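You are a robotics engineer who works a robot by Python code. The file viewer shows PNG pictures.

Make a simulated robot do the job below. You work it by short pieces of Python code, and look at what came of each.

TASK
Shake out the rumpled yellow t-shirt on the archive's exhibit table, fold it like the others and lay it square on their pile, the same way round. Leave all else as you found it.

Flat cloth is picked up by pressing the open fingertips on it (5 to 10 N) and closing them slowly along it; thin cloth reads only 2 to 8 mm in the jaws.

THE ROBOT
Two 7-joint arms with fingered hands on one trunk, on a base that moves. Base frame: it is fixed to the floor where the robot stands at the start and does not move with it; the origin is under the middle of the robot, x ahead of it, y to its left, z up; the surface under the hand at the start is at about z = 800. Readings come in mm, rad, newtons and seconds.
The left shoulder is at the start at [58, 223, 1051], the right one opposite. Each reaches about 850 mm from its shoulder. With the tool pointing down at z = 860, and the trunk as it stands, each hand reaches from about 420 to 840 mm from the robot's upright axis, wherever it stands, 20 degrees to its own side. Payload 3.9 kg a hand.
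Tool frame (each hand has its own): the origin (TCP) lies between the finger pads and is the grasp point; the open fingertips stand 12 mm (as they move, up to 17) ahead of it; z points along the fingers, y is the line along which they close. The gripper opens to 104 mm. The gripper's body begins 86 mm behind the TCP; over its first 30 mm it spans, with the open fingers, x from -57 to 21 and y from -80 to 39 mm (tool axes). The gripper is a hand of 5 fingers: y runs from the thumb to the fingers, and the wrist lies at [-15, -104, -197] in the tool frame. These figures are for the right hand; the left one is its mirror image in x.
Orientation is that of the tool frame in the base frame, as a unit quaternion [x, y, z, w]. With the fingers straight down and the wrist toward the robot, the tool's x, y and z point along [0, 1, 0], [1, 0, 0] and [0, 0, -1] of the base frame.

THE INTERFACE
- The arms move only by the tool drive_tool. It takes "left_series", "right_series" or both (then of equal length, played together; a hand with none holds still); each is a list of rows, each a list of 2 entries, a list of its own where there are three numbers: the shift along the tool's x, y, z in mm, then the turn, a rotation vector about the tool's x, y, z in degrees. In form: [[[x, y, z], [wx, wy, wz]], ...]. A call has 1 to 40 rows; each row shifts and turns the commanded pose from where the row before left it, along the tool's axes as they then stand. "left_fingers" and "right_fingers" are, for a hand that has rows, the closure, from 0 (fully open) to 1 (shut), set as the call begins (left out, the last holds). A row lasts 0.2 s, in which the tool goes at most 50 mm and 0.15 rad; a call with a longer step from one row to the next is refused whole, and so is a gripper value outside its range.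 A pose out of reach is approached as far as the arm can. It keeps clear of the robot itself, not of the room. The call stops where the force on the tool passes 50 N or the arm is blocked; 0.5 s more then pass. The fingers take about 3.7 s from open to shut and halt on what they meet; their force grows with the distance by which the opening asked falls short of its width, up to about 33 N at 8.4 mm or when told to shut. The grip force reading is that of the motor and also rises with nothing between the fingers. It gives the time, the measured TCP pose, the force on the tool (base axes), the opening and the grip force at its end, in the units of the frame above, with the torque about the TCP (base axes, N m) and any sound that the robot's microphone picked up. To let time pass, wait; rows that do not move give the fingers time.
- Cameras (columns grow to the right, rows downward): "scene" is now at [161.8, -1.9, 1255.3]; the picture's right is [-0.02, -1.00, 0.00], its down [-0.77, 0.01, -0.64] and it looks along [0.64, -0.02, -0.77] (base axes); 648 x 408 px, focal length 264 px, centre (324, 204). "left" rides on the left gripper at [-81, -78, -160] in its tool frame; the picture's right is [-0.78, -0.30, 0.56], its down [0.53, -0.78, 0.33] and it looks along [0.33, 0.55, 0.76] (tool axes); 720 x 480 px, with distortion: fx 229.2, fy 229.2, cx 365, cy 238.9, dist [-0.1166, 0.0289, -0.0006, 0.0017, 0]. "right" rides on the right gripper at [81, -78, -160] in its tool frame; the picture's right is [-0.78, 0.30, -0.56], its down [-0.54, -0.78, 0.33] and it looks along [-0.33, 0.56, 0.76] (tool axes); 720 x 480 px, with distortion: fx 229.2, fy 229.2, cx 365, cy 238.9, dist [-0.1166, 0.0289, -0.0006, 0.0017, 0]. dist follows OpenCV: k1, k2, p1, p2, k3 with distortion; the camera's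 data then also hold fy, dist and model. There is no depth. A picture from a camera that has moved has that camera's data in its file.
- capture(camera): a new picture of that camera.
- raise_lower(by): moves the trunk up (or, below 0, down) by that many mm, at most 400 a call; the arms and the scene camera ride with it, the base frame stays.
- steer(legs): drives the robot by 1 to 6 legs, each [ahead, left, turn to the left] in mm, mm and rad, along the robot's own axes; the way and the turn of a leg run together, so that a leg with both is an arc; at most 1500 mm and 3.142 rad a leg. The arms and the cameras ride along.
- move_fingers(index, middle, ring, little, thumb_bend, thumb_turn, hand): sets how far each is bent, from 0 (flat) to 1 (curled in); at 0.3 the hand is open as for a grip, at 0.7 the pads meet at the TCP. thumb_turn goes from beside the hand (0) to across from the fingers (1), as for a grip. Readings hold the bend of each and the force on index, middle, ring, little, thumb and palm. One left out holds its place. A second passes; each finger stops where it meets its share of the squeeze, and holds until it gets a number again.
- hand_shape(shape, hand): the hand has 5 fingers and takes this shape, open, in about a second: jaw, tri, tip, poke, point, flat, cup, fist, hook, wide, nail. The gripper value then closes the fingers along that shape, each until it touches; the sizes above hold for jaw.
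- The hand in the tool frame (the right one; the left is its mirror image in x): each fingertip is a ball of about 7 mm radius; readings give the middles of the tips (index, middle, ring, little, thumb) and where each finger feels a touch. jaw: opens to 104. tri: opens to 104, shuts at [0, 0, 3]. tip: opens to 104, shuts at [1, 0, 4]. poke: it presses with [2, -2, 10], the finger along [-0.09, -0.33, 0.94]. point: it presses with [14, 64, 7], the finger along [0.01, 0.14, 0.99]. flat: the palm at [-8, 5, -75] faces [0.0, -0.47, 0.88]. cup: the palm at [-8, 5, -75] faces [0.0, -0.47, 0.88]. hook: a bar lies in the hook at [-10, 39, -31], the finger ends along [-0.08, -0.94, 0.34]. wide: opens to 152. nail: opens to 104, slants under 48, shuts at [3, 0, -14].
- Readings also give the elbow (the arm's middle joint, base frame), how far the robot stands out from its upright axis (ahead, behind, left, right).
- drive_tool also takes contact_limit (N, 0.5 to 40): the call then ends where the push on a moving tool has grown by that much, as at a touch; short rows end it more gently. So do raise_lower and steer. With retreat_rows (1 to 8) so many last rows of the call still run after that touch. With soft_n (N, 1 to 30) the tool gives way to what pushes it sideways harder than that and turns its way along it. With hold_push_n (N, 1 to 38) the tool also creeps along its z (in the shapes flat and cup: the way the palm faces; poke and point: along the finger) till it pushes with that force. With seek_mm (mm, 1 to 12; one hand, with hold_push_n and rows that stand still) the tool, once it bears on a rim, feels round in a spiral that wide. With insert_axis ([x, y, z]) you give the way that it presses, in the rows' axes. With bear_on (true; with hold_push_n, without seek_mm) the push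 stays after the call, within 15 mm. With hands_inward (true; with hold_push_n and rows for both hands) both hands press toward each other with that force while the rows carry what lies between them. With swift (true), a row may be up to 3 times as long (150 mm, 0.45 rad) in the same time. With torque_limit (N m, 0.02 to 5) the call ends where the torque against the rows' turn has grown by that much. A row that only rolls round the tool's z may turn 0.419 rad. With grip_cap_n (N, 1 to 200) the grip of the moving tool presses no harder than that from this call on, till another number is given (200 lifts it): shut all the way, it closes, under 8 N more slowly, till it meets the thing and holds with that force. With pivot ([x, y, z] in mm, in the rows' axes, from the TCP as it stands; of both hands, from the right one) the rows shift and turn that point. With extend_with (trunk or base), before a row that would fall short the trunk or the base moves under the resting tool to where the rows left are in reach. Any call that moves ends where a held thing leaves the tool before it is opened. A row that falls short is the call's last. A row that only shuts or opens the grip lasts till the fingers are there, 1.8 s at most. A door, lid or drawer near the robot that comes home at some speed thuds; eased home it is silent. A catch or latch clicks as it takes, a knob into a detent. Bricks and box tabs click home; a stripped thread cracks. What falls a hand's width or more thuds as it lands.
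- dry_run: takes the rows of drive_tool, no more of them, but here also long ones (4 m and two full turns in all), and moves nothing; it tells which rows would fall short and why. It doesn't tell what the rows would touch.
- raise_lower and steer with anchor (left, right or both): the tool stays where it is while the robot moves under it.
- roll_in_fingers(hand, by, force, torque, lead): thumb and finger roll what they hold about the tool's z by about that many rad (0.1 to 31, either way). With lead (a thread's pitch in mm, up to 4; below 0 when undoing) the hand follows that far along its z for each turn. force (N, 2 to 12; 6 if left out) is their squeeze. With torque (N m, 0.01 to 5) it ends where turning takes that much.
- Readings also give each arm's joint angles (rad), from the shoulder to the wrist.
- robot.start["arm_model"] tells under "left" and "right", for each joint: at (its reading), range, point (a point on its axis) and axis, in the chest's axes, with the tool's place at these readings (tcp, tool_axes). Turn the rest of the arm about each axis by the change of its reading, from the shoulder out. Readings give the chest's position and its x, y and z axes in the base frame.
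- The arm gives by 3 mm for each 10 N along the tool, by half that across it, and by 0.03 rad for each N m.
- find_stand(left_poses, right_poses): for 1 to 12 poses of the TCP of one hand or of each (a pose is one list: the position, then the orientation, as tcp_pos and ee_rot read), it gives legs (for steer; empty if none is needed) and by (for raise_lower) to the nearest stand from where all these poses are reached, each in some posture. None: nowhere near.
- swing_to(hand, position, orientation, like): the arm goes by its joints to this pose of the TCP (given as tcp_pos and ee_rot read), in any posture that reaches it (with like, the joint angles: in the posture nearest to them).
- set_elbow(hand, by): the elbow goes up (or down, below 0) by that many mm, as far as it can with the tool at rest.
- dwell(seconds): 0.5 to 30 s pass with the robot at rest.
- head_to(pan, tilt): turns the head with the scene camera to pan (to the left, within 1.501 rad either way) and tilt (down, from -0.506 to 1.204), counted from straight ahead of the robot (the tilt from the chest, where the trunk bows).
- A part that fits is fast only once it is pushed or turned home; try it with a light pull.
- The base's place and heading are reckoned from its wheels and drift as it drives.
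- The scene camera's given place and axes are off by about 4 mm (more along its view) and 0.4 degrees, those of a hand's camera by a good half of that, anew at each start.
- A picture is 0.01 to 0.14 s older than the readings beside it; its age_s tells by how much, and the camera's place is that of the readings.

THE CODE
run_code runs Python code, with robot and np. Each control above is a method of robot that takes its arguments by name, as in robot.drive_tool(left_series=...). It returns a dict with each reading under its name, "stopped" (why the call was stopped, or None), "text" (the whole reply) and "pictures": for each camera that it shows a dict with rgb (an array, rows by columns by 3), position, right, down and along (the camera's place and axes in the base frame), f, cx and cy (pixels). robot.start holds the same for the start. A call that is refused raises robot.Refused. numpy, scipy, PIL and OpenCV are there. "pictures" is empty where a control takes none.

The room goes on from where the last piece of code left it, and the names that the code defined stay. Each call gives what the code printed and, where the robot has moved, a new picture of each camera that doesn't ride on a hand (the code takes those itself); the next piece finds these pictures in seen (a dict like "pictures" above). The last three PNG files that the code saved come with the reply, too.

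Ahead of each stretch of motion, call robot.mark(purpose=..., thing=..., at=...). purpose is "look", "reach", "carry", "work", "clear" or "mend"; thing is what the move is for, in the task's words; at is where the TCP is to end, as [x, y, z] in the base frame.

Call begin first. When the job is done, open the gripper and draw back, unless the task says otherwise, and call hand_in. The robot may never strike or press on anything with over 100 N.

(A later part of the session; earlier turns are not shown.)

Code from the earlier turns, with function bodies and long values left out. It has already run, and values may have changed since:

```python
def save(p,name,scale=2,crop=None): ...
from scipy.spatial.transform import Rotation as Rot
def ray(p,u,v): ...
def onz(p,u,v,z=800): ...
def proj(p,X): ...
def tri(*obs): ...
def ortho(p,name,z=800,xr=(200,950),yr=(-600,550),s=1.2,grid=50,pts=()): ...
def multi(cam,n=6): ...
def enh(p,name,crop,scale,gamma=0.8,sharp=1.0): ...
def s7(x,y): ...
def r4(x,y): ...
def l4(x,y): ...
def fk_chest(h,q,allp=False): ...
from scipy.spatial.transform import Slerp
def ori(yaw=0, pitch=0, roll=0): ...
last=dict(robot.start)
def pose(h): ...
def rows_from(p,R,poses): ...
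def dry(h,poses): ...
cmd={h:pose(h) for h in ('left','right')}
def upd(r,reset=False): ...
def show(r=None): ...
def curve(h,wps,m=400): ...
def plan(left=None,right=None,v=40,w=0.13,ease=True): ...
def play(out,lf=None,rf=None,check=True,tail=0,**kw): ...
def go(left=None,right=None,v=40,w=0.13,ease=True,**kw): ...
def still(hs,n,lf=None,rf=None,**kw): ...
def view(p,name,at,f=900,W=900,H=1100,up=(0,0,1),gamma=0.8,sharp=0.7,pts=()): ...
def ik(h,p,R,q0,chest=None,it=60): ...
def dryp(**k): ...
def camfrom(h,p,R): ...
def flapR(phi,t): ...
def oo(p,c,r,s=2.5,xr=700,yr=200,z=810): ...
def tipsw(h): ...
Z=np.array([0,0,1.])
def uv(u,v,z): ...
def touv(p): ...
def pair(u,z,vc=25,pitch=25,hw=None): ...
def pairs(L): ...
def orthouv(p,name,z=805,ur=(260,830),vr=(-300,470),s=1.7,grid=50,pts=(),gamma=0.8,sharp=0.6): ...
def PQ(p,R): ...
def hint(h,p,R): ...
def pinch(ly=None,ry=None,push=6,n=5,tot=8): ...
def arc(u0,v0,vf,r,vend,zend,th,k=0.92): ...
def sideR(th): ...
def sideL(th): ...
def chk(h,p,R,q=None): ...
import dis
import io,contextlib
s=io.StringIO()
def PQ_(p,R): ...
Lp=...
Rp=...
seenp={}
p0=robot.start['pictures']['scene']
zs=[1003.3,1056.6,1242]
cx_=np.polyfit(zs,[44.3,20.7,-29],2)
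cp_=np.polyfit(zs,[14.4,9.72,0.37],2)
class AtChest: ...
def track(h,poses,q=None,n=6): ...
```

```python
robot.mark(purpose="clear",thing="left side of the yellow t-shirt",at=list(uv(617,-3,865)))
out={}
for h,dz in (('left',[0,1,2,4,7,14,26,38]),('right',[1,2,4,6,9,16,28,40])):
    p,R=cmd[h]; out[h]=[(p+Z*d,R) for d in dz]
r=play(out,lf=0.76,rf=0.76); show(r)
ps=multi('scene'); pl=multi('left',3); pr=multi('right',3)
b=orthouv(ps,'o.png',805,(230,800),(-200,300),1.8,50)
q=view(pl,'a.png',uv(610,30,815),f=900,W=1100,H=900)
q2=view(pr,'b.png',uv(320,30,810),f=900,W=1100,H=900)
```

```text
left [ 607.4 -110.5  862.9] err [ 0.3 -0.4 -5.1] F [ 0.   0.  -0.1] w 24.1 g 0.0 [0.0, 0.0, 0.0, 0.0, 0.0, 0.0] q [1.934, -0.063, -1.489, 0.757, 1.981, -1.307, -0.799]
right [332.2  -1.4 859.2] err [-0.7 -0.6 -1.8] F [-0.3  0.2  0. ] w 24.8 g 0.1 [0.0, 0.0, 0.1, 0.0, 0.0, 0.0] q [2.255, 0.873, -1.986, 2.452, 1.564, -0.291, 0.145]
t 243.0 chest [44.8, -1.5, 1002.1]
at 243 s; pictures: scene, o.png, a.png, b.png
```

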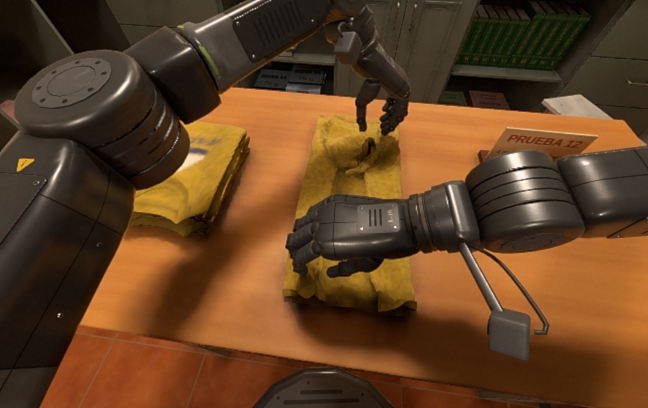

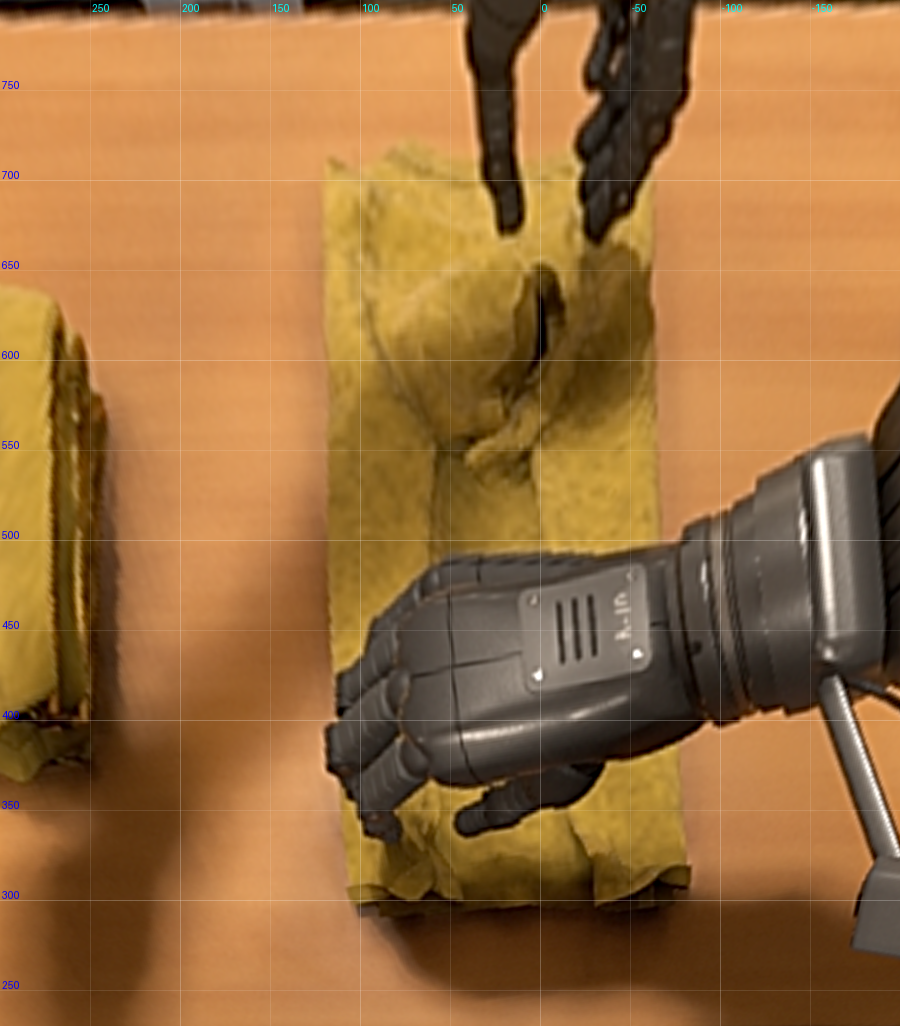

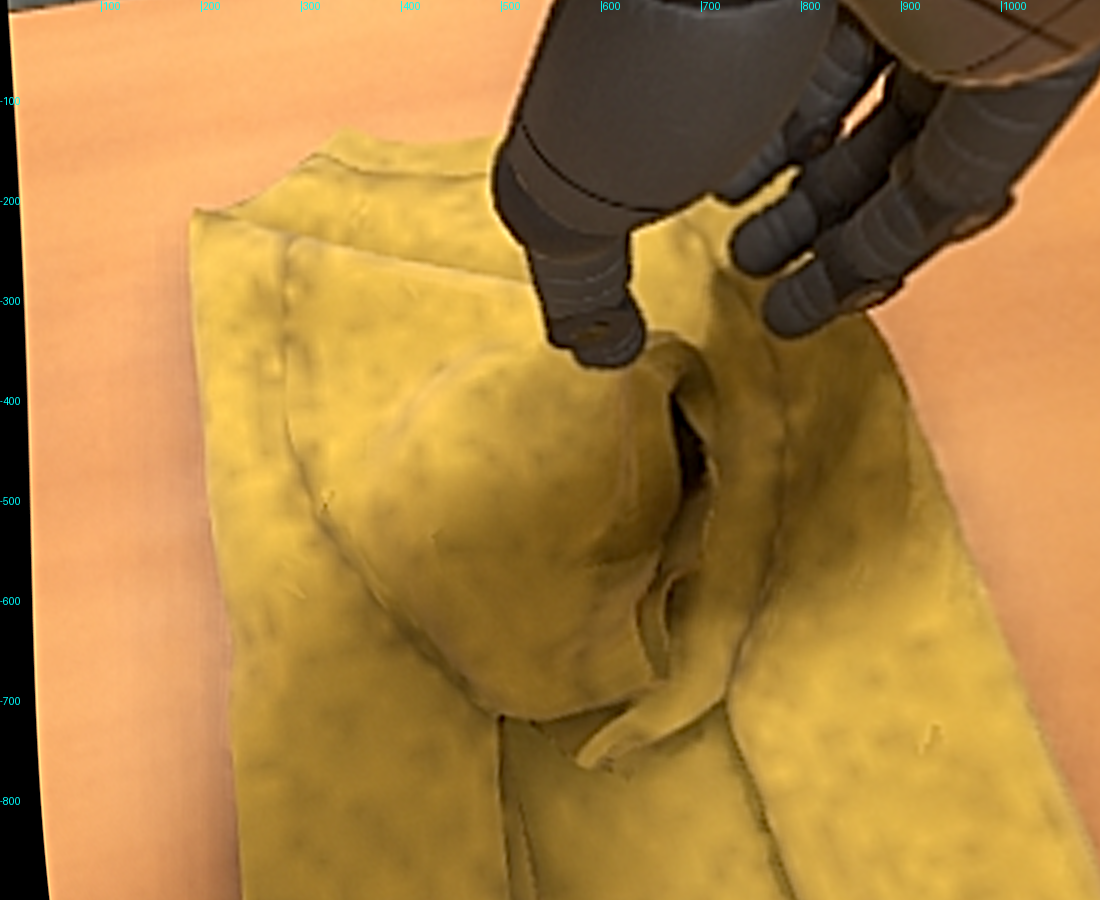

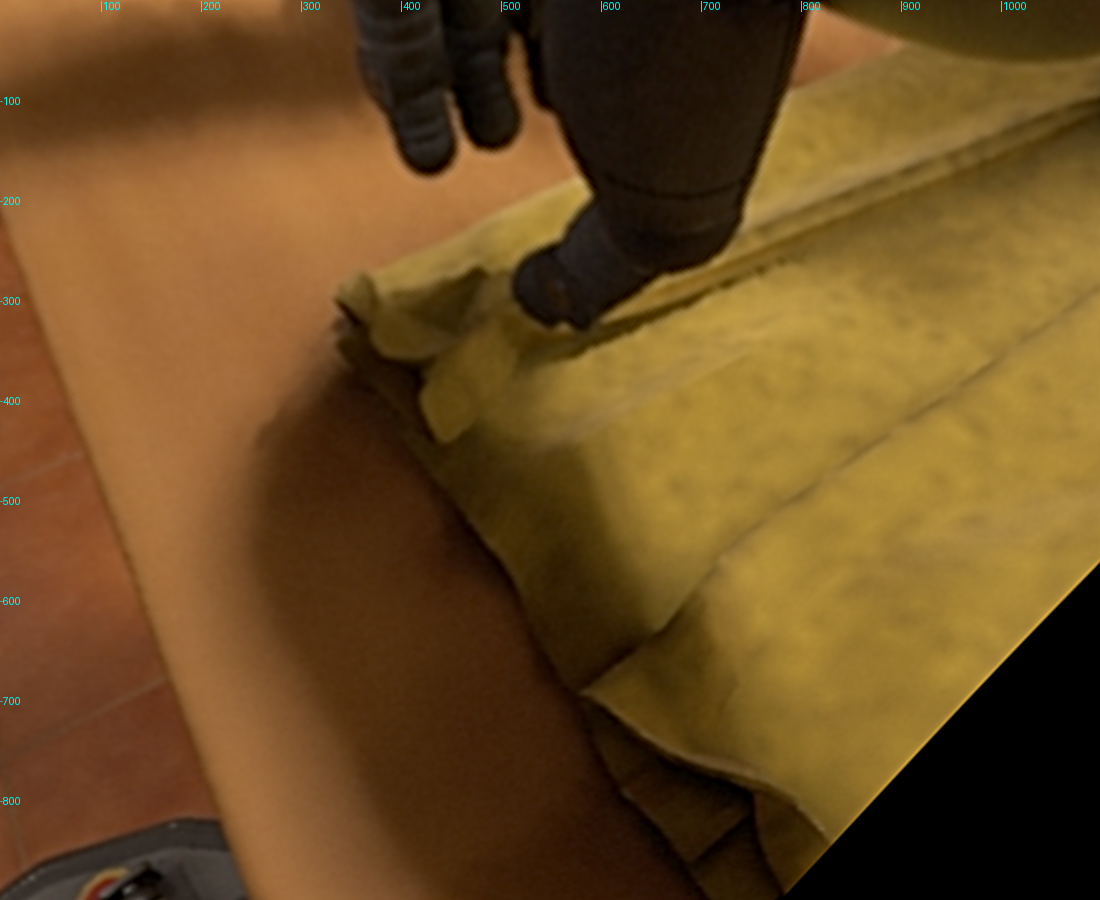

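```python
robot.mark(purpose="reach",thing="hem corners of the yellow t-shirt",at=list(uv(305,85,815)))
r=robot.raise_lower(by=175); upd(r,True); show(r)
print(last['chest axes'], last['left_elbow'],last['right_elbow'])
for h in cmd: print(h,touv(cmd[h][0]),cmd[h][1].round(2))
ps=multi('scene'); pl=multi('left',3); pr=multi('right',3)
b=orthouv(ps,'o.png',805,(230,800),(-200,480),1.6,50)
bl=orthouv(pl,'a.png',805,(230,800),(-200,480),1.6,50)
br=orthouv(pr,'b.png',805,(230,800),(-200,480),1.6,50)
```

```text
left [ 590.7 -110.6 1099.5] err [0. 0. 0.] F [-0.4  0.  -0.1] w 24.1 g 0.1 [0.0, 0.1, 0.0, 0.0, 0.0, 0.1] q [1.751, -0.297, -1.052, 0.255, 1.573, -1.468, -1.061]
right [ 331.9   -1.1 1033.6] err [0. 0. 0.] F [0.  0.3 0.2] w 24.8 g 0.1 [0.1, 0.1, 0.1, 0.0, 0.1, 0.0] q [1.326, 0.852, -1.279, 2.236, 1.628, -0.728, -0.173]
t 246.0 chest [-18.4, -1.8, 1186.0]
[[0.9994, 0.0001, -0.0335], [0.0, 1.0, 0.0015], [0.0335, -0.0015, 0.9994]] [322.0, 110.0, 1241.0] [242.0, -457.0, 1128.0]
left [ 600.9   -6.3 1099.5] [[ 1.  -0.   0.1]
 [-0.  -1.   0.1]
 [ 0.1 -0.1 -1. ]]
right [ 327.    56.6 1033.6] [[-1.   0.1  0. ]
 [ 0.1  0.9  0.4]
 [ 0.   0.4 -0.9]]
at 246 s; pictures: scene, o.png, a.png, b.png
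```

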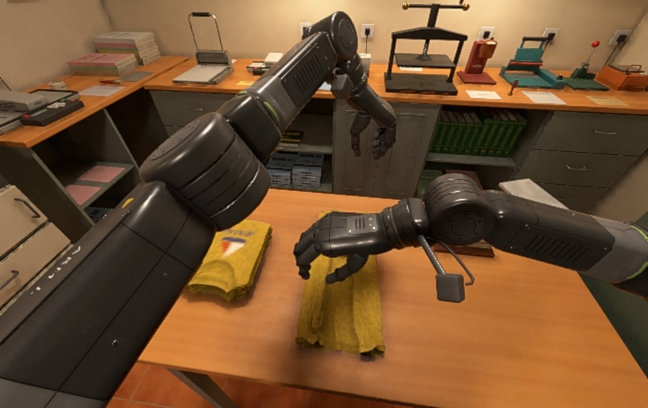

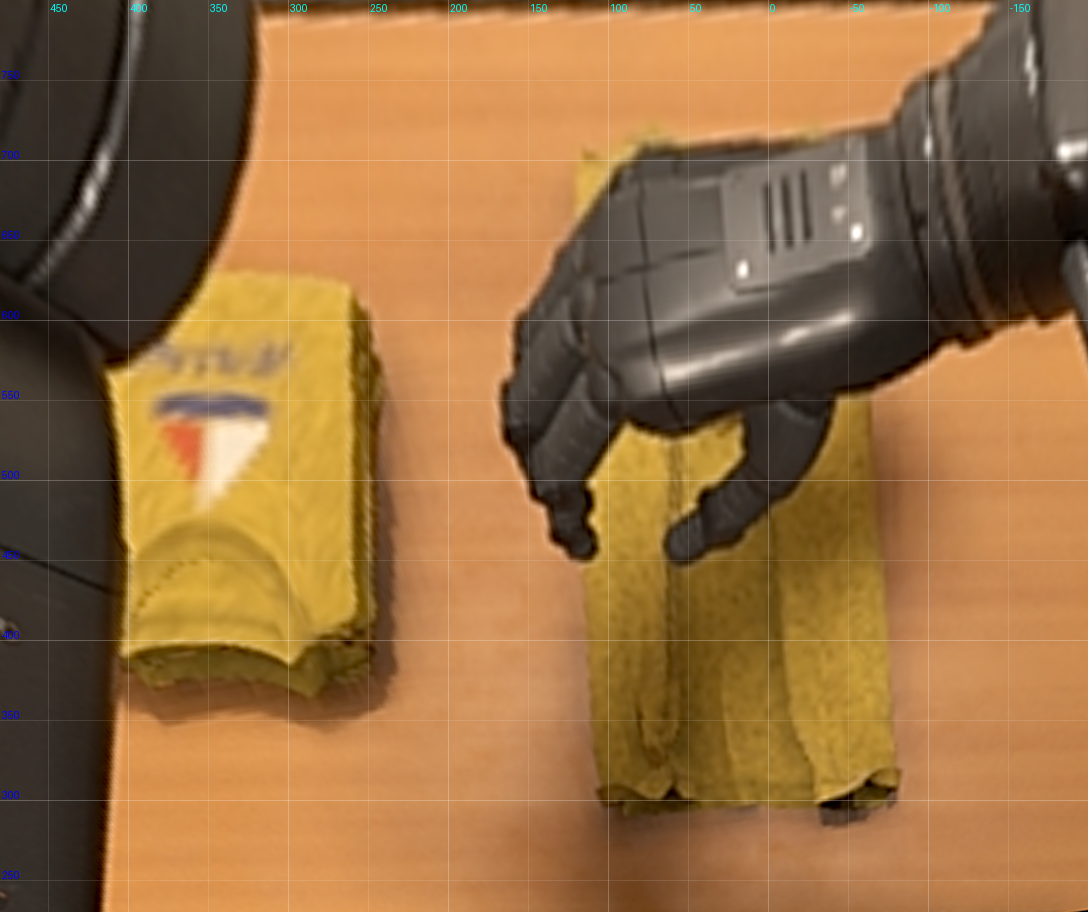

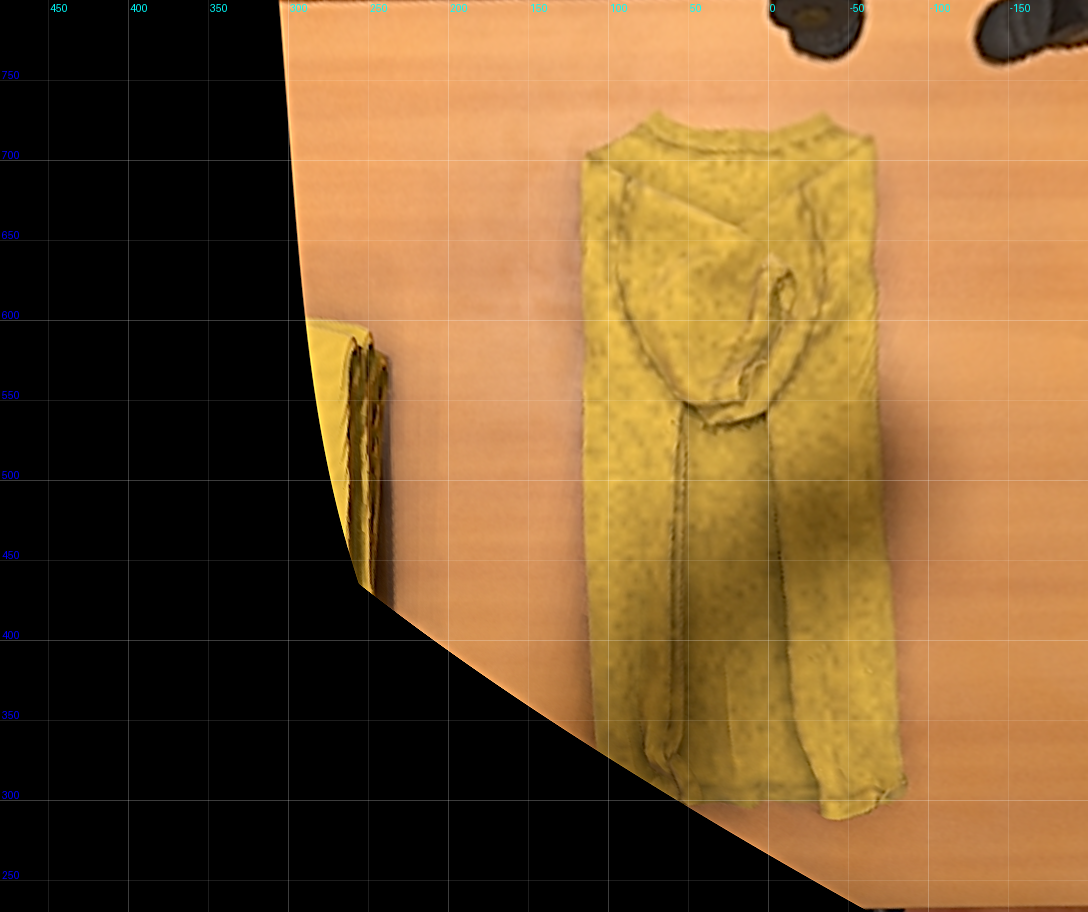

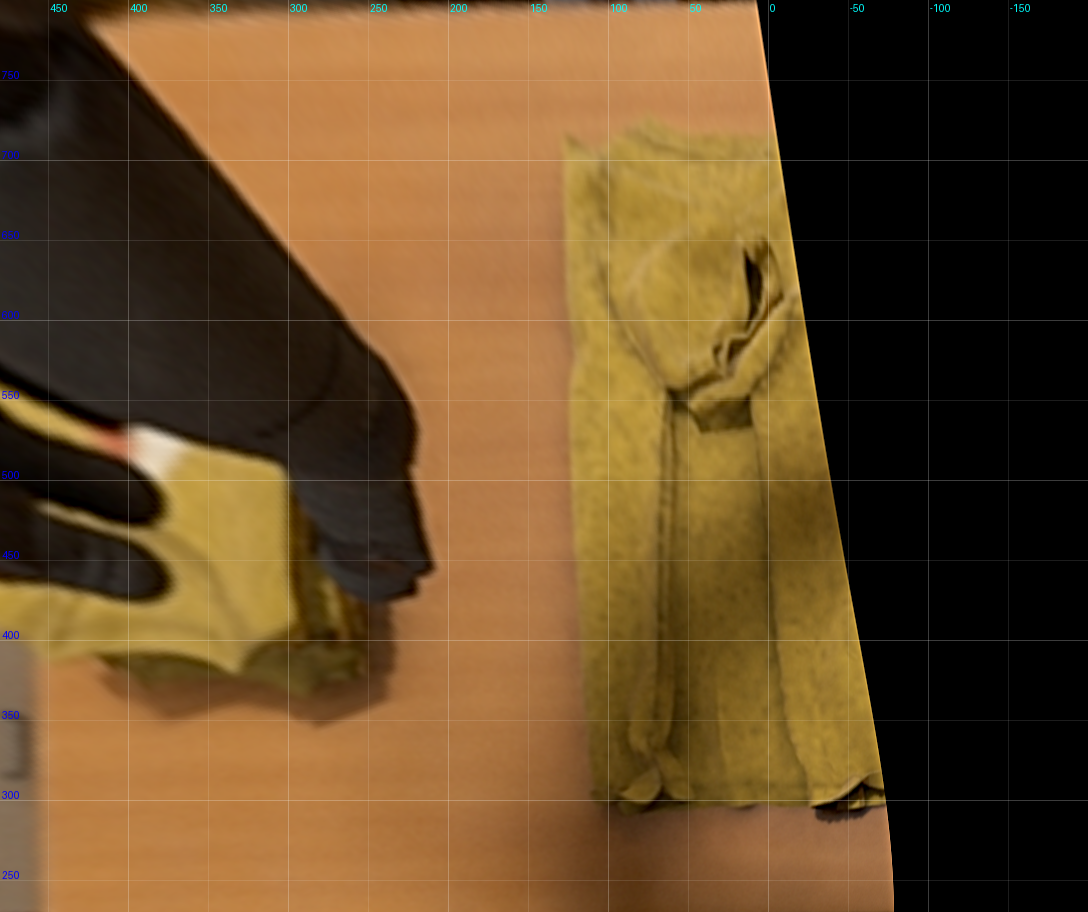

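```python
YL,YR=-8-33,-8+33
L=[(uv(470,95,1010),ori(-66,-3,0)),(uv(330,92,915),ori(YL-3,0,0)),(uv(303,85,852),ori(YL,0,0))]
Rr=[(uv(325,-10,965),ori(56,8,0)),(uv(310,-60,895),ori(YR+4,-3,0)),(uv(303,-63,852),ori(YR,-3,0))]
print(dryp(left=L,right=Rr))
```

```text
(11, ['right hand would fall short: row 7, 8 (row 7: joint 4 at its end (1 is at the shoulder); short by 24.0 mm and 0.14 rad; another posture of the arm reaches the last pose; with extend_with the robot looks for a place from which the ', ('left', [0.88, 0.67, -1.38, 2.33, 0.49, -1.3, 0.86], np.float64(0.0)), ('right', [0.98, 0.91, -1.55, 2.5, 0.42, -1.36, 1.2], np.float64(0.0))])
at 246 s; pictures: scene
```

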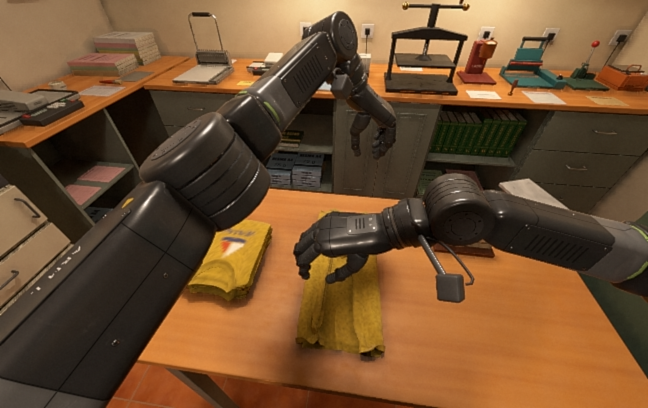

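```python
Rr=[(uv(345,-5,965),ori(58,4,0)),(uv(330,-55,893),ori(YR+6,-5,0)),(uv(305,-63,850),ori(YR,-4,0))]
res=dryp(left=L,right=Rr); print(res)
if res[1][0].startswith('every'):
    robot.mark(purpose="reach",thing="hem corners of the yellow t-shirt",at=list(uv(303,85,852)))
    r=go(left=L,right=Rr,lf=0.73,rf=0.73)
    ps=multi('scene'); pl=multi('left',3); pr=multi('right',3)
    tl=[touv(t) for t in tipsw('left')]; tr=[touv(t) for t in tipsw('right')]
    print(np.round(tl),np.round(tr))
    bl=orthouv(pl,'a.png',805,(240,440),(-130,160),3.5,20,pts=tl+tr)
    br=orthouv(pr,'b.png',805,(240,440),(-130,160),3.5,20,pts=tl+tr)
    b=orthouv(ps,'o.png',805,(230,800),(-200,300),1.6,50)
```

```text
(11, ['every row is in reach', ('left', [0.88, 0.67, -1.38, 2.33, 0.49, -1.3, 0.86], np.float64(0.0)), ('right', [1.03, 0.9, -1.59, 2.49, 0.45, -1.35, 1.21], np.float64(0.0))])
left [314.1  32.3 851.9] err [ 0.9  1.2 -0.1] F [-0.2  0.3 -0.1] w 26.7 g 0.1 [0.1, 0.0, 0.0, 0.0, 0.0, 0.0] q [0.869, 0.677, -1.375, 2.334, 0.483, -1.297, 0.853]
right [ 289.1 -114.9  851.7] err [-0.3  0.1  1.7] F [0.1 0.  0.3] w 26.6 g 0.0 [0.0, 0.1, 0.0, 0.0, 0.0, 0.0] q [1.009, 0.904, -1.567, 2.492, 0.447, -1.36, 1.204]
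t 249.6 chest [-20.7, -0.4, 1186.9]
[[319.  70. 849.]
 [329.  84. 848.]
 [337.  98. 852.]
 [346. 111. 864.]
 [285.  98. 849.]] [[318. -46. 846.]
 [328. -60. 847.]
 [339. -74. 850.]
 [350. -84. 862.]
 [286. -75. 850.]]
at 250 s; pictures: scene, a.png, b.png, o.png
```

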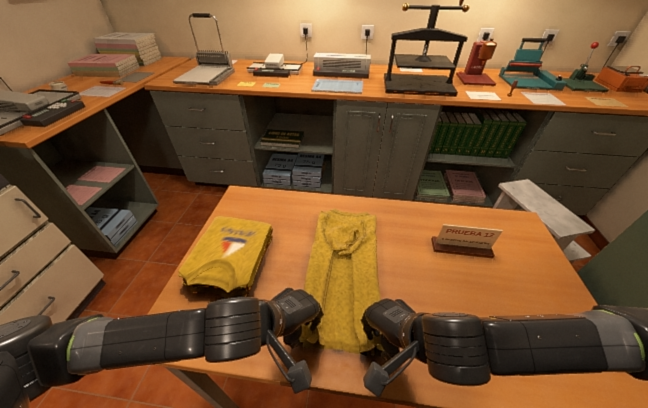

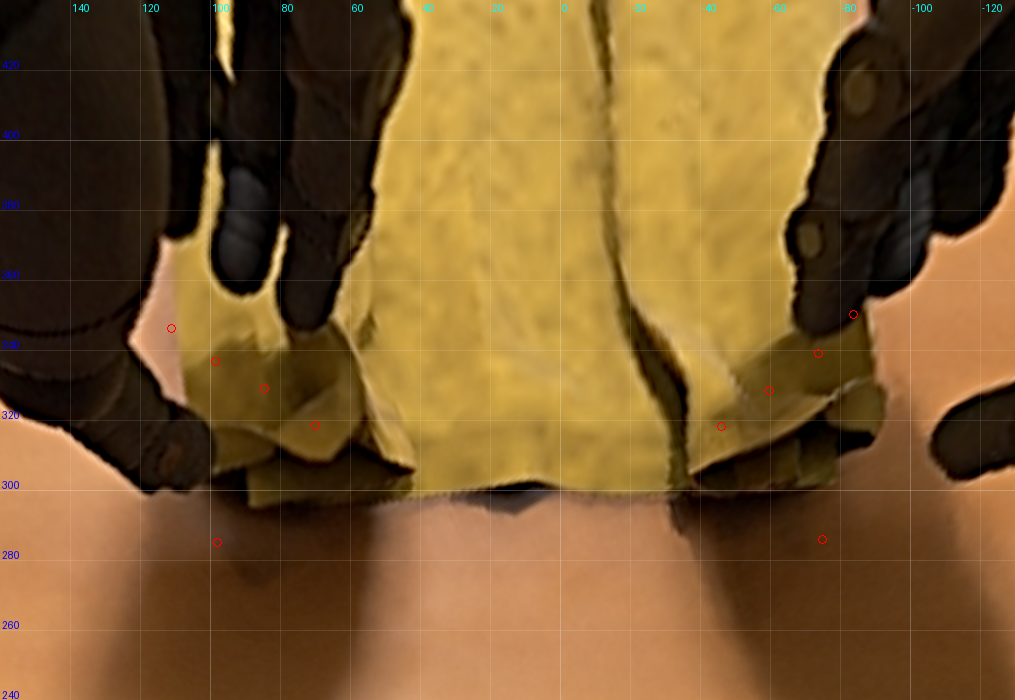

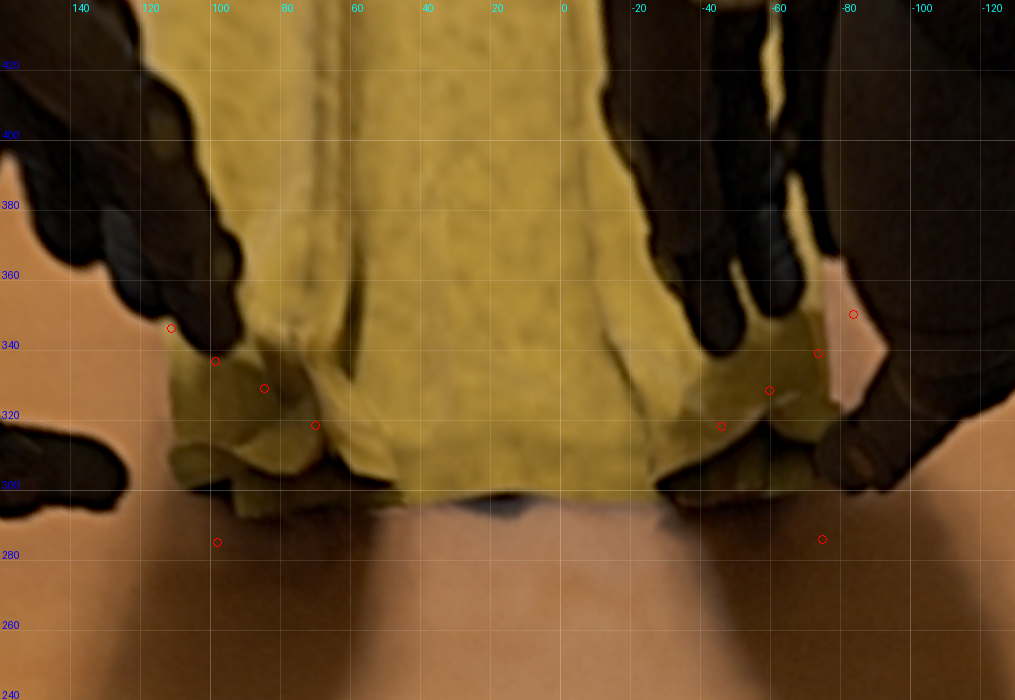

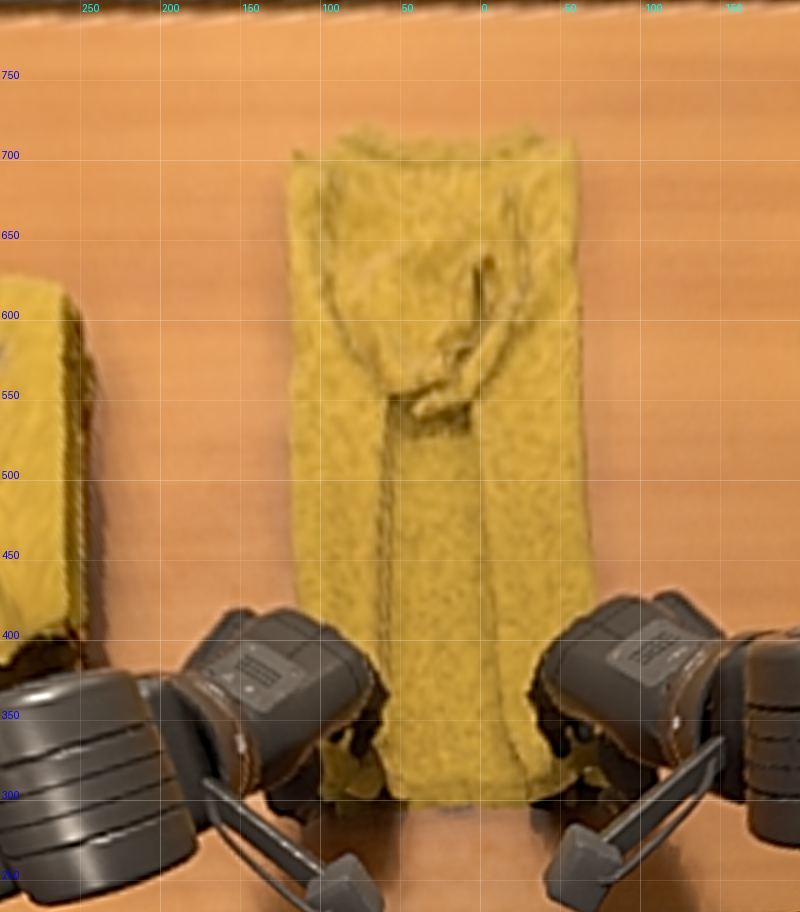

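```python
RL,RR_=ori(YL,5,0),ori(YR,4,0)
L=[(uv(303,82,828),RL)];Rr=[(uv(304,-62,828),ori(YR,0,0))]
print(dryp(left=L+[(uv(303,82,808),RL)],right=Rr+[(uv(304,-62,813),RR_),(uv(304,-62,808),RR_)],v=8))
```

```text
(6, ['every row is in reach', ('left', [0.74, 0.7, -1.43, 2.26, 0.26, -1.13, 0.88], np.float64(0.0)), ('right', [0.84, 0.94, -1.65, 2.43, 0.07, -1.2, 1.27], np.float64(0.0))])
at 250 s; pictures: scene
```

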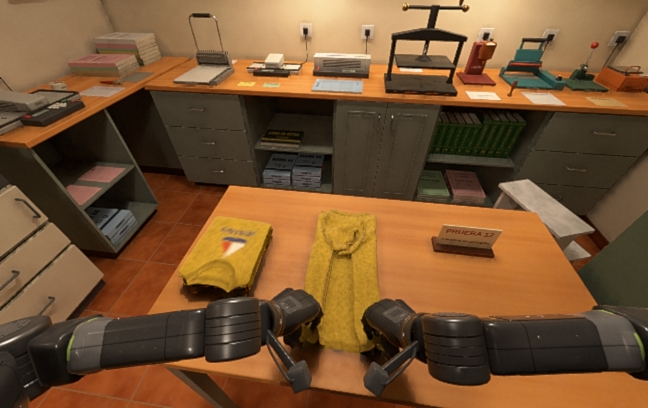

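```python
robot.mark(purpose="reach",thing="hem corners of the yellow t-shirt",at=list(uv(303,82,813)))
r=go(left=[(uv(303,82,826),RL)],right=[(uv(304,-62,826),ori(YR,3,0))],v=10,ease=False)
r=go(left=[(uv(303,82,808),RL)],right=[(uv(304,-62,808),RR_)],v=3,ease=False,contact_limit=4)
r=still(['left','right'],3,hold_push_n=6)
pl=multi('left',3); pr=multi('right',3)
tl=[touv(t) for t in tipsw('left')]; tr=[touv(t) for t in tipsw('right')]
print(np.round(tl),np.round(tr))
q=view(pr,'a.png',uv(303,82,810),f=1500,W=1000,H=700)
q2=view(pl,'b.png',uv(303,-62,810),f=1500,W=1000,H=700)
```

```text
left [312.7  29.3 826.3] err [0.1 1.2 0.3] F [-0.3  0.  -0.4] w 26.7 g 0.1 [0.0, 0.0, 0.0, 0.0, 0.1, 0.0] q [0.766, 0.712, -1.408, 2.311, 0.297, -1.164, 0.871]
right [ 288.6 -114.6  828.3] err [-0.  -0.8  2.3] F [-0.1  0.1  0.4] w 26.6 g 0.1 [0.1, 0.0, 0.0, 0.1, 0.1, 0.1] q [0.881, 0.942, -1.623, 2.482, 0.148, -1.267, 1.251]
t 250.8 chest [-21.1, -0.4, 1186.9]
STOPPED stopped in row 7 (left hand): the force on the tool changed by as much as was asked; the commanded pose now lies on the row's line, as far along as the tool got
left [312.6  28.3 815.1] err [0. 0. 0.] F [ 0.  -0.2  0.9] w 27.4 g 0.0 [0.0, 0.1, 0.0, 0.0, 0.0, 0.0] q [0.742, 0.707, -1.415, 2.286, 0.269, -1.14, 0.867]
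right [ 288.6 -114.2  815.6] err [0. 0. 0.] F [-0.2  0.2  2. ] w 27.1 g 0.0 [0.0, 0.1, 0.0, 0.0, 0.0, 0.0] q [0.843, 0.942, -1.632, 2.452, 0.091, -1.23, 1.262]
t 252.7 chest [-21.2, -0.4, 1186.8]
left [312.5  28.6 814.4] err [0. 0. 0.] F [-0.7  1.1  5.8] w 27.9 g 0.1 [0.0, 0.0, 0.0, 0.0, 4.3, 0.0] q [0.74, 0.709, -1.414, 2.283, 0.269, -1.136, 0.866]
right [ 288.4 -114.4  814.6] err [0. 0. 0.] F [ 0.4 -0.2  3. ] w 28.3 g 0.1 [0.0, 0.0, 0.1, 0.0, 0.0, 0.0] q [0.836, 0.946, -1.632, 2.45, 0.079, -1.223, 1.265]
t 253.9 chest [-21.7, -0.3, 1186.9]
[[318.  66. 813.]
 [327.  81. 813.]
 [336.  94. 817.]
 [344. 108. 829.]
 [284.  94. 809.]] [[318. -46. 814.]
 [328. -59. 813.]
 [338. -73. 816.]
 [348. -84. 828.]
 [285. -74. 810.]]
at 254 s; pictures: scene, a.png, b.png
```

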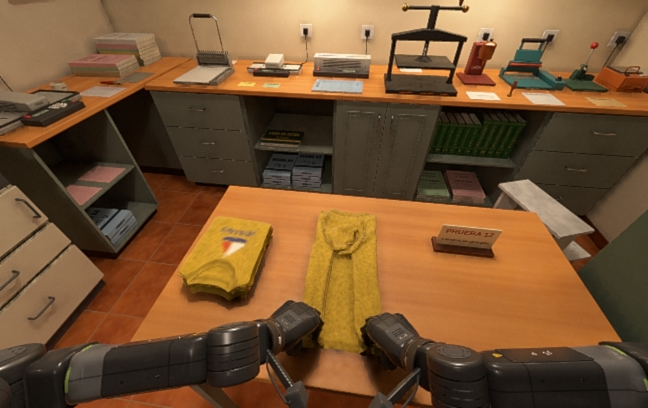

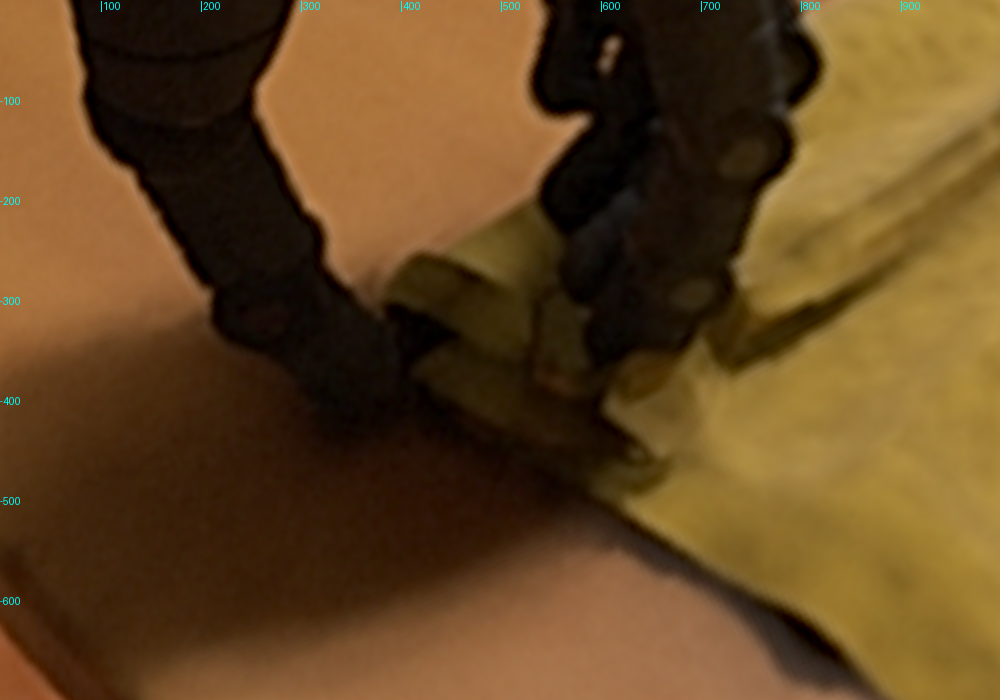

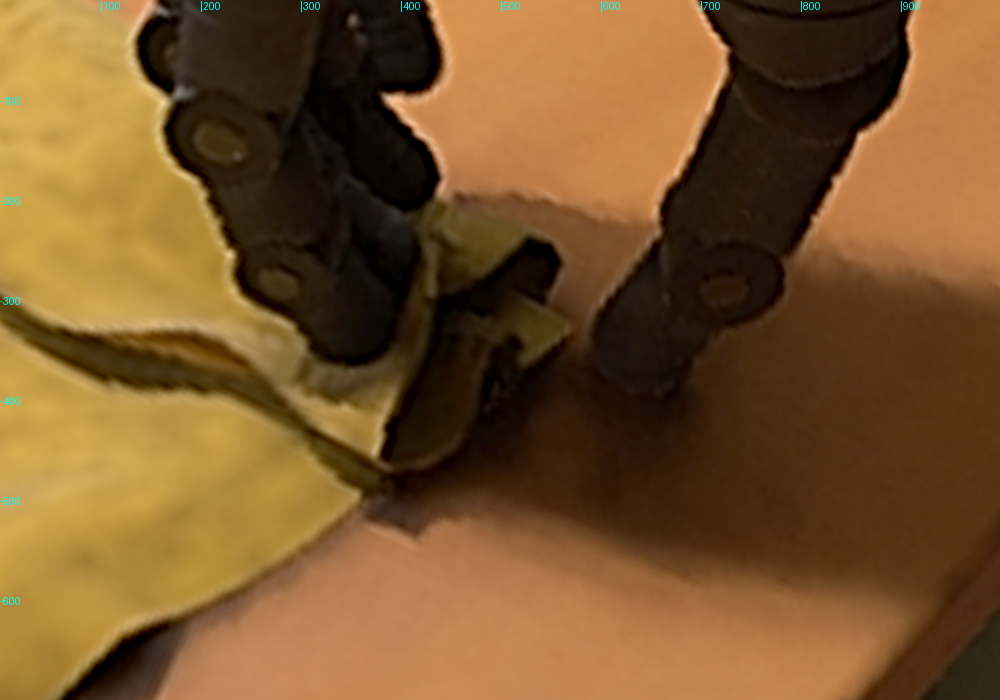

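```python
r=pinch(10,10)
pl=multi('left',3); pr=multi('right',3)
q=view(pr,'a.png',uv(310,78,810),f=1500,W=1000,H=700)
q2=view(pl,'b.png',uv(310,-56,810),f=1500,W=1000,H=700)
```

```text
left [320.7  22.1 815.3] err [0. 0. 0.] F [-0.1  0.8  5.4] w 0.0 g 33.2 [0.0, 0.0, 0.0, 0.0, 0.0, 0.0] q [0.752, 0.684, -1.407, 2.257, 0.281, -1.138, 0.86]
right [ 297.7 -110.   816.3] err [0. 0. 0.] F [-0.1 -1.2  6.8] w 0.0 g 32.9 [0.0, 0.0, 0.0, 0.1, 0.0, 0.1] q [0.853, 0.925, -1.616, 2.429, 0.113, -1.225, 1.253]
t 256.1 chest [-21.6, -0.5, 1186.9]
left [312.   77.5 815.3]
right [312.3 -56.6 816.3]
at 257 s; pictures: scene, a.png, b.png
```

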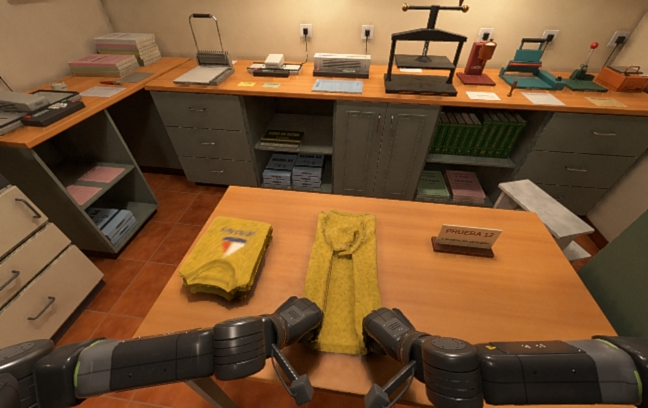

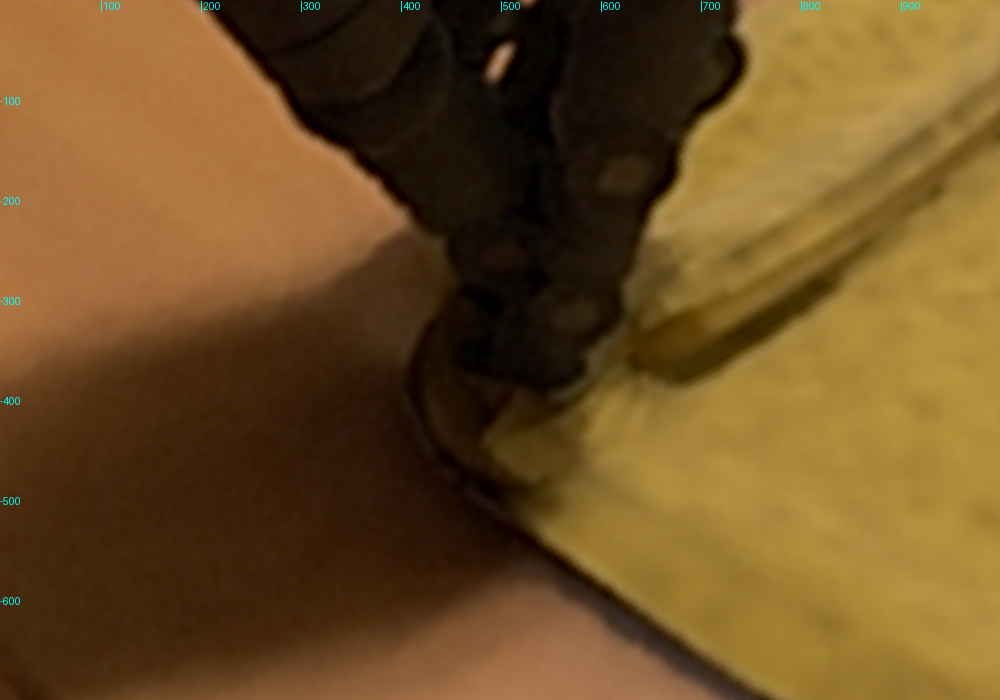

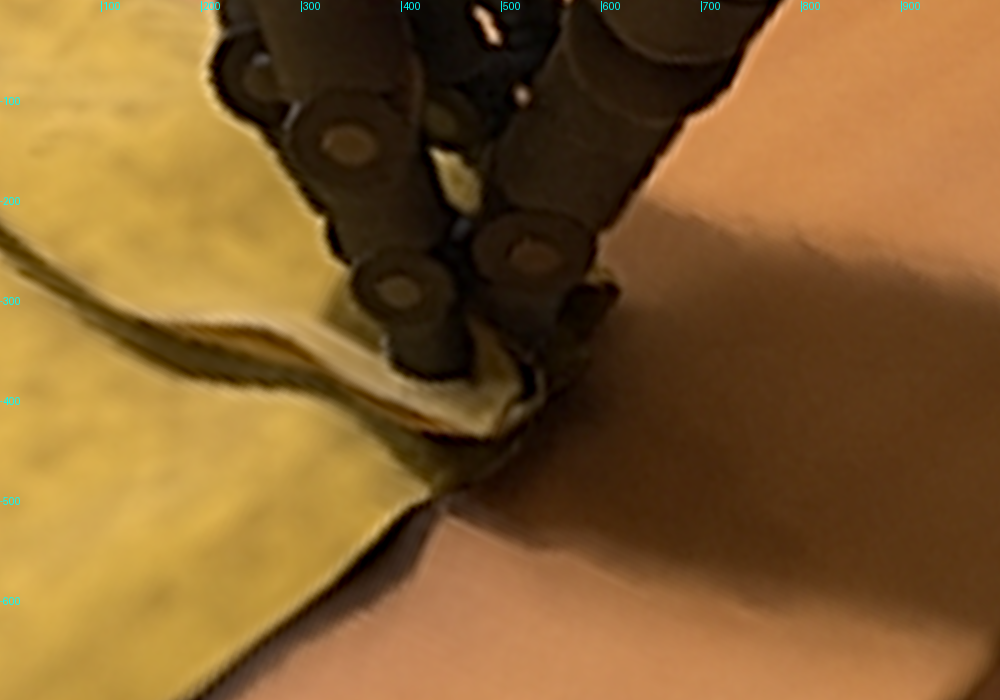

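```python
robot.mark(purpose="work",thing="hem of the yellow t-shirt, half fold",at=list(uv(695,95,822)))
L=[(uv(316,78,840),ori(YL,0,0)),(uv(330,79,880),ori(YL,-5,0))]
Rr=[(uv(316,-56,840),ori(YR,0,0)),(uv(330,-55,880),ori(YR,-5,0))]
r=go(left=L,right=Rr,v=14)
ps=multi('scene',3);pl=multi('left',3); pr=multi('right',3)
q=view(pr,'a.png',uv(335,60,850),f=900,W=1000,H=800)
q2=view(pl,'b.png',uv(335,-40,850),f=900,W=1000,H=800)
```

```text
left [339.2  19.8 877. ] err [ 0.5 -0.7 -3. ] F [-0.7  0.2 -0.3] w 0.0 g 32.8 [0.0, 0.0, 0.1, 0.0, 0.0, 0.0] q [0.972, 0.565, -1.299, 2.229, 0.693, -1.424, 0.801]
right [ 316.  -111.5  877. ] err [ 0.6 -0.  -3. ] F [-0.5 -0.1  0.3] w 0.0 g 32.8 [0.0, 0.0, 0.0, 0.0, 0.0, 0.0] q [1.077, 0.88, -1.47, 2.443, 0.623, -1.375, 1.136]
t 259.1 chest [-20.4, -0.5, 1186.9]
at 262 s; pictures: scene, a.png, b.png
```

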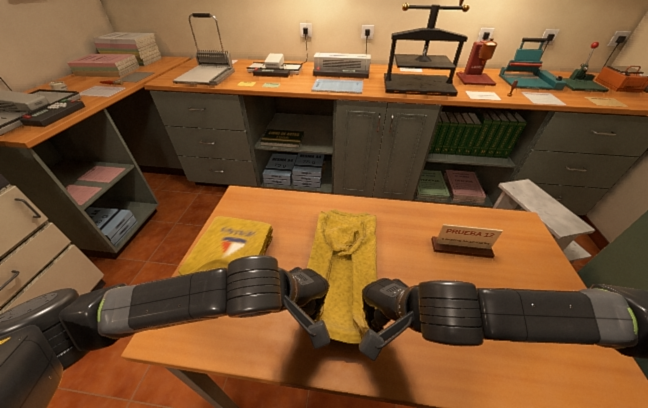

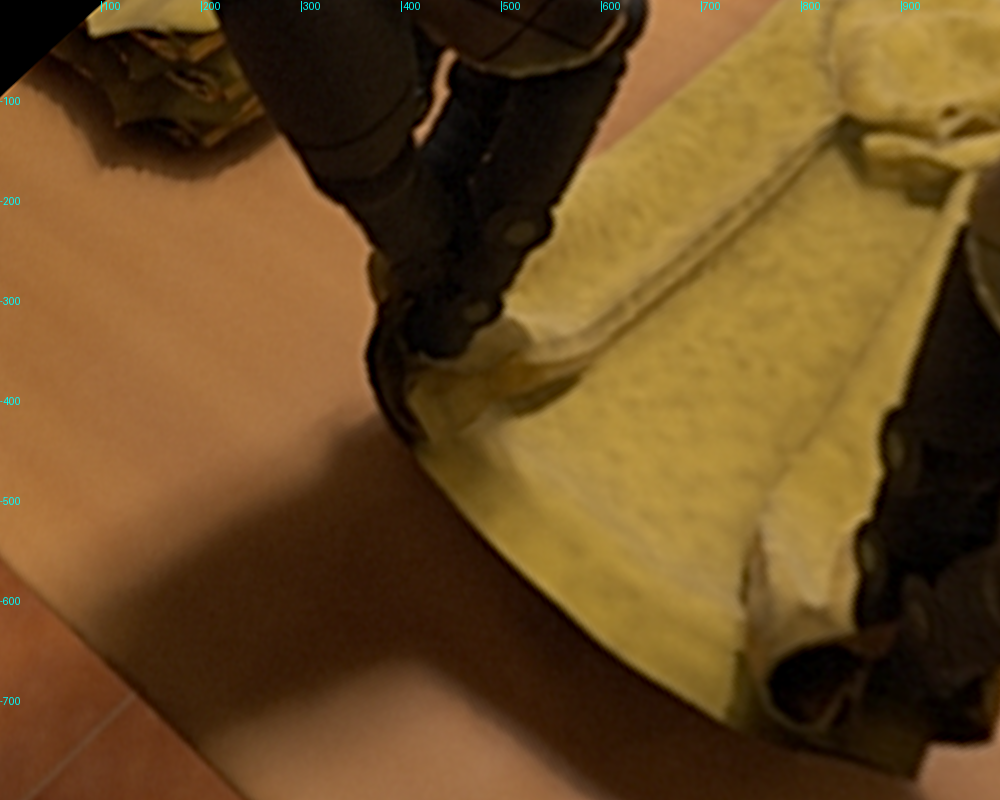

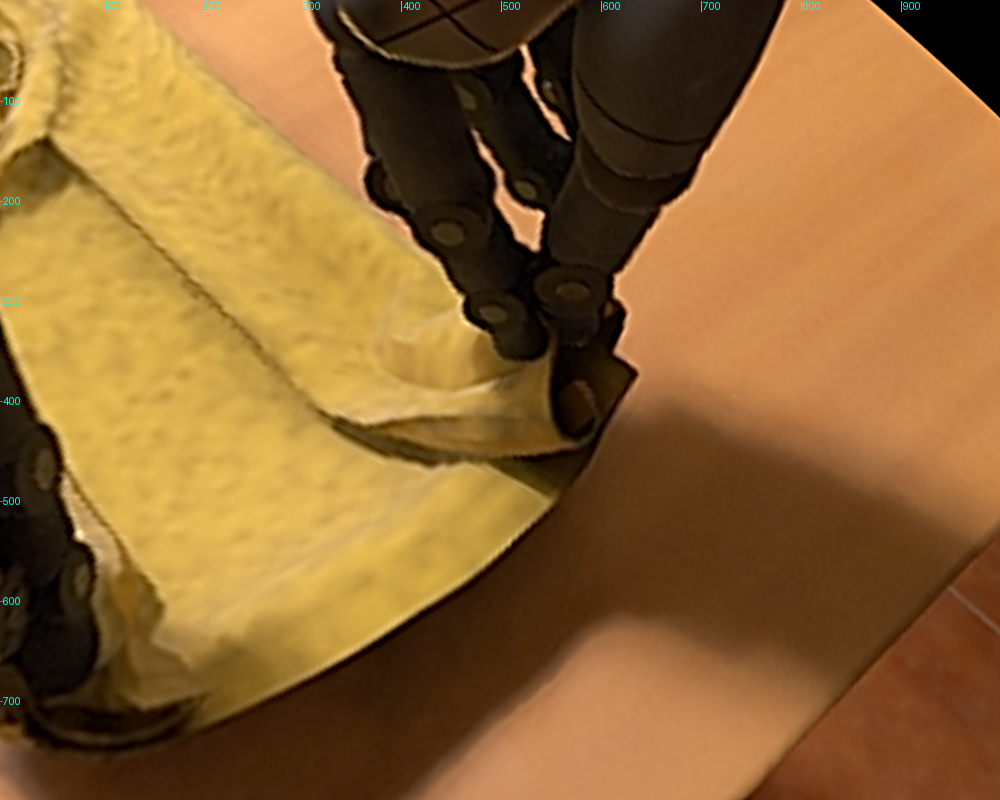

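```python
def hp(u,z,pit,yl=YL,yr=YR,dv=0):
    s=(u-312)/(697-312); c=10.5+16.5*s+dv
    return (uv(u,c+67,z),ori(yl,pit,0)),(uv(u,c-67,z),ori(yr,pit,0))
W=[hp(365,925,-6),hp(425,960,-6),hp(505,972,-5),hp(590,955,-3),hp(660,912,0)]
L=[w[0] for w in W];Rr=[w[1] for w in W]
print(dryp(left=L,right=Rr,v=28))
r=go(left=L,right=Rr,v=28)
ps=multi('scene',3);pl=multi('left',3); pr=multi('right',3)
b=orthouv(ps,'o.png',805,(400,800),(-200,300),2,50)
q=view(pr,'a.png',uv(610,40,840),f=500,W=1000,H=800)
q2=view(pl,'b.png',uv(610,10,840),f=500,W=1000,H=800)
```

```text
(14, ['every row is in reach', ('left', [1.32, 0.01, -1.1, 0.67, 1.13, -0.98, -0.16], np.float64(0.0)), ('right', [1.31, 0.54, -1.29, 1.2, 1.15, -0.96, 0.23], np.float64(0.0))])
left [667.1 -23.9 906.6] err [ 1.1 -0.3 -5.4] F [-0.2  0.3 -0.3] w 0.0 g 33.0 [0.1, 0.0, 0.0, 0.0, 0.0, 0.1] q [1.309, 0.017, -1.101, 0.7, 1.105, -0.99, -0.14]
right [ 643.3 -156.4  908.6] err [ 0.5 -0.8 -3.4] F [-0.1  0.2  0.1] w 0.0 g 33.3 [0.0, 0.0, 0.0, 0.0, 0.0, 0.1] q [1.302, 0.548, -1.29, 1.223, 1.14, -0.965, 0.246]
t 269.2 chest [-17.8, -1.1, 1187.1]
at 272 s; pictures: scene, o.png, a.png, b.png
```

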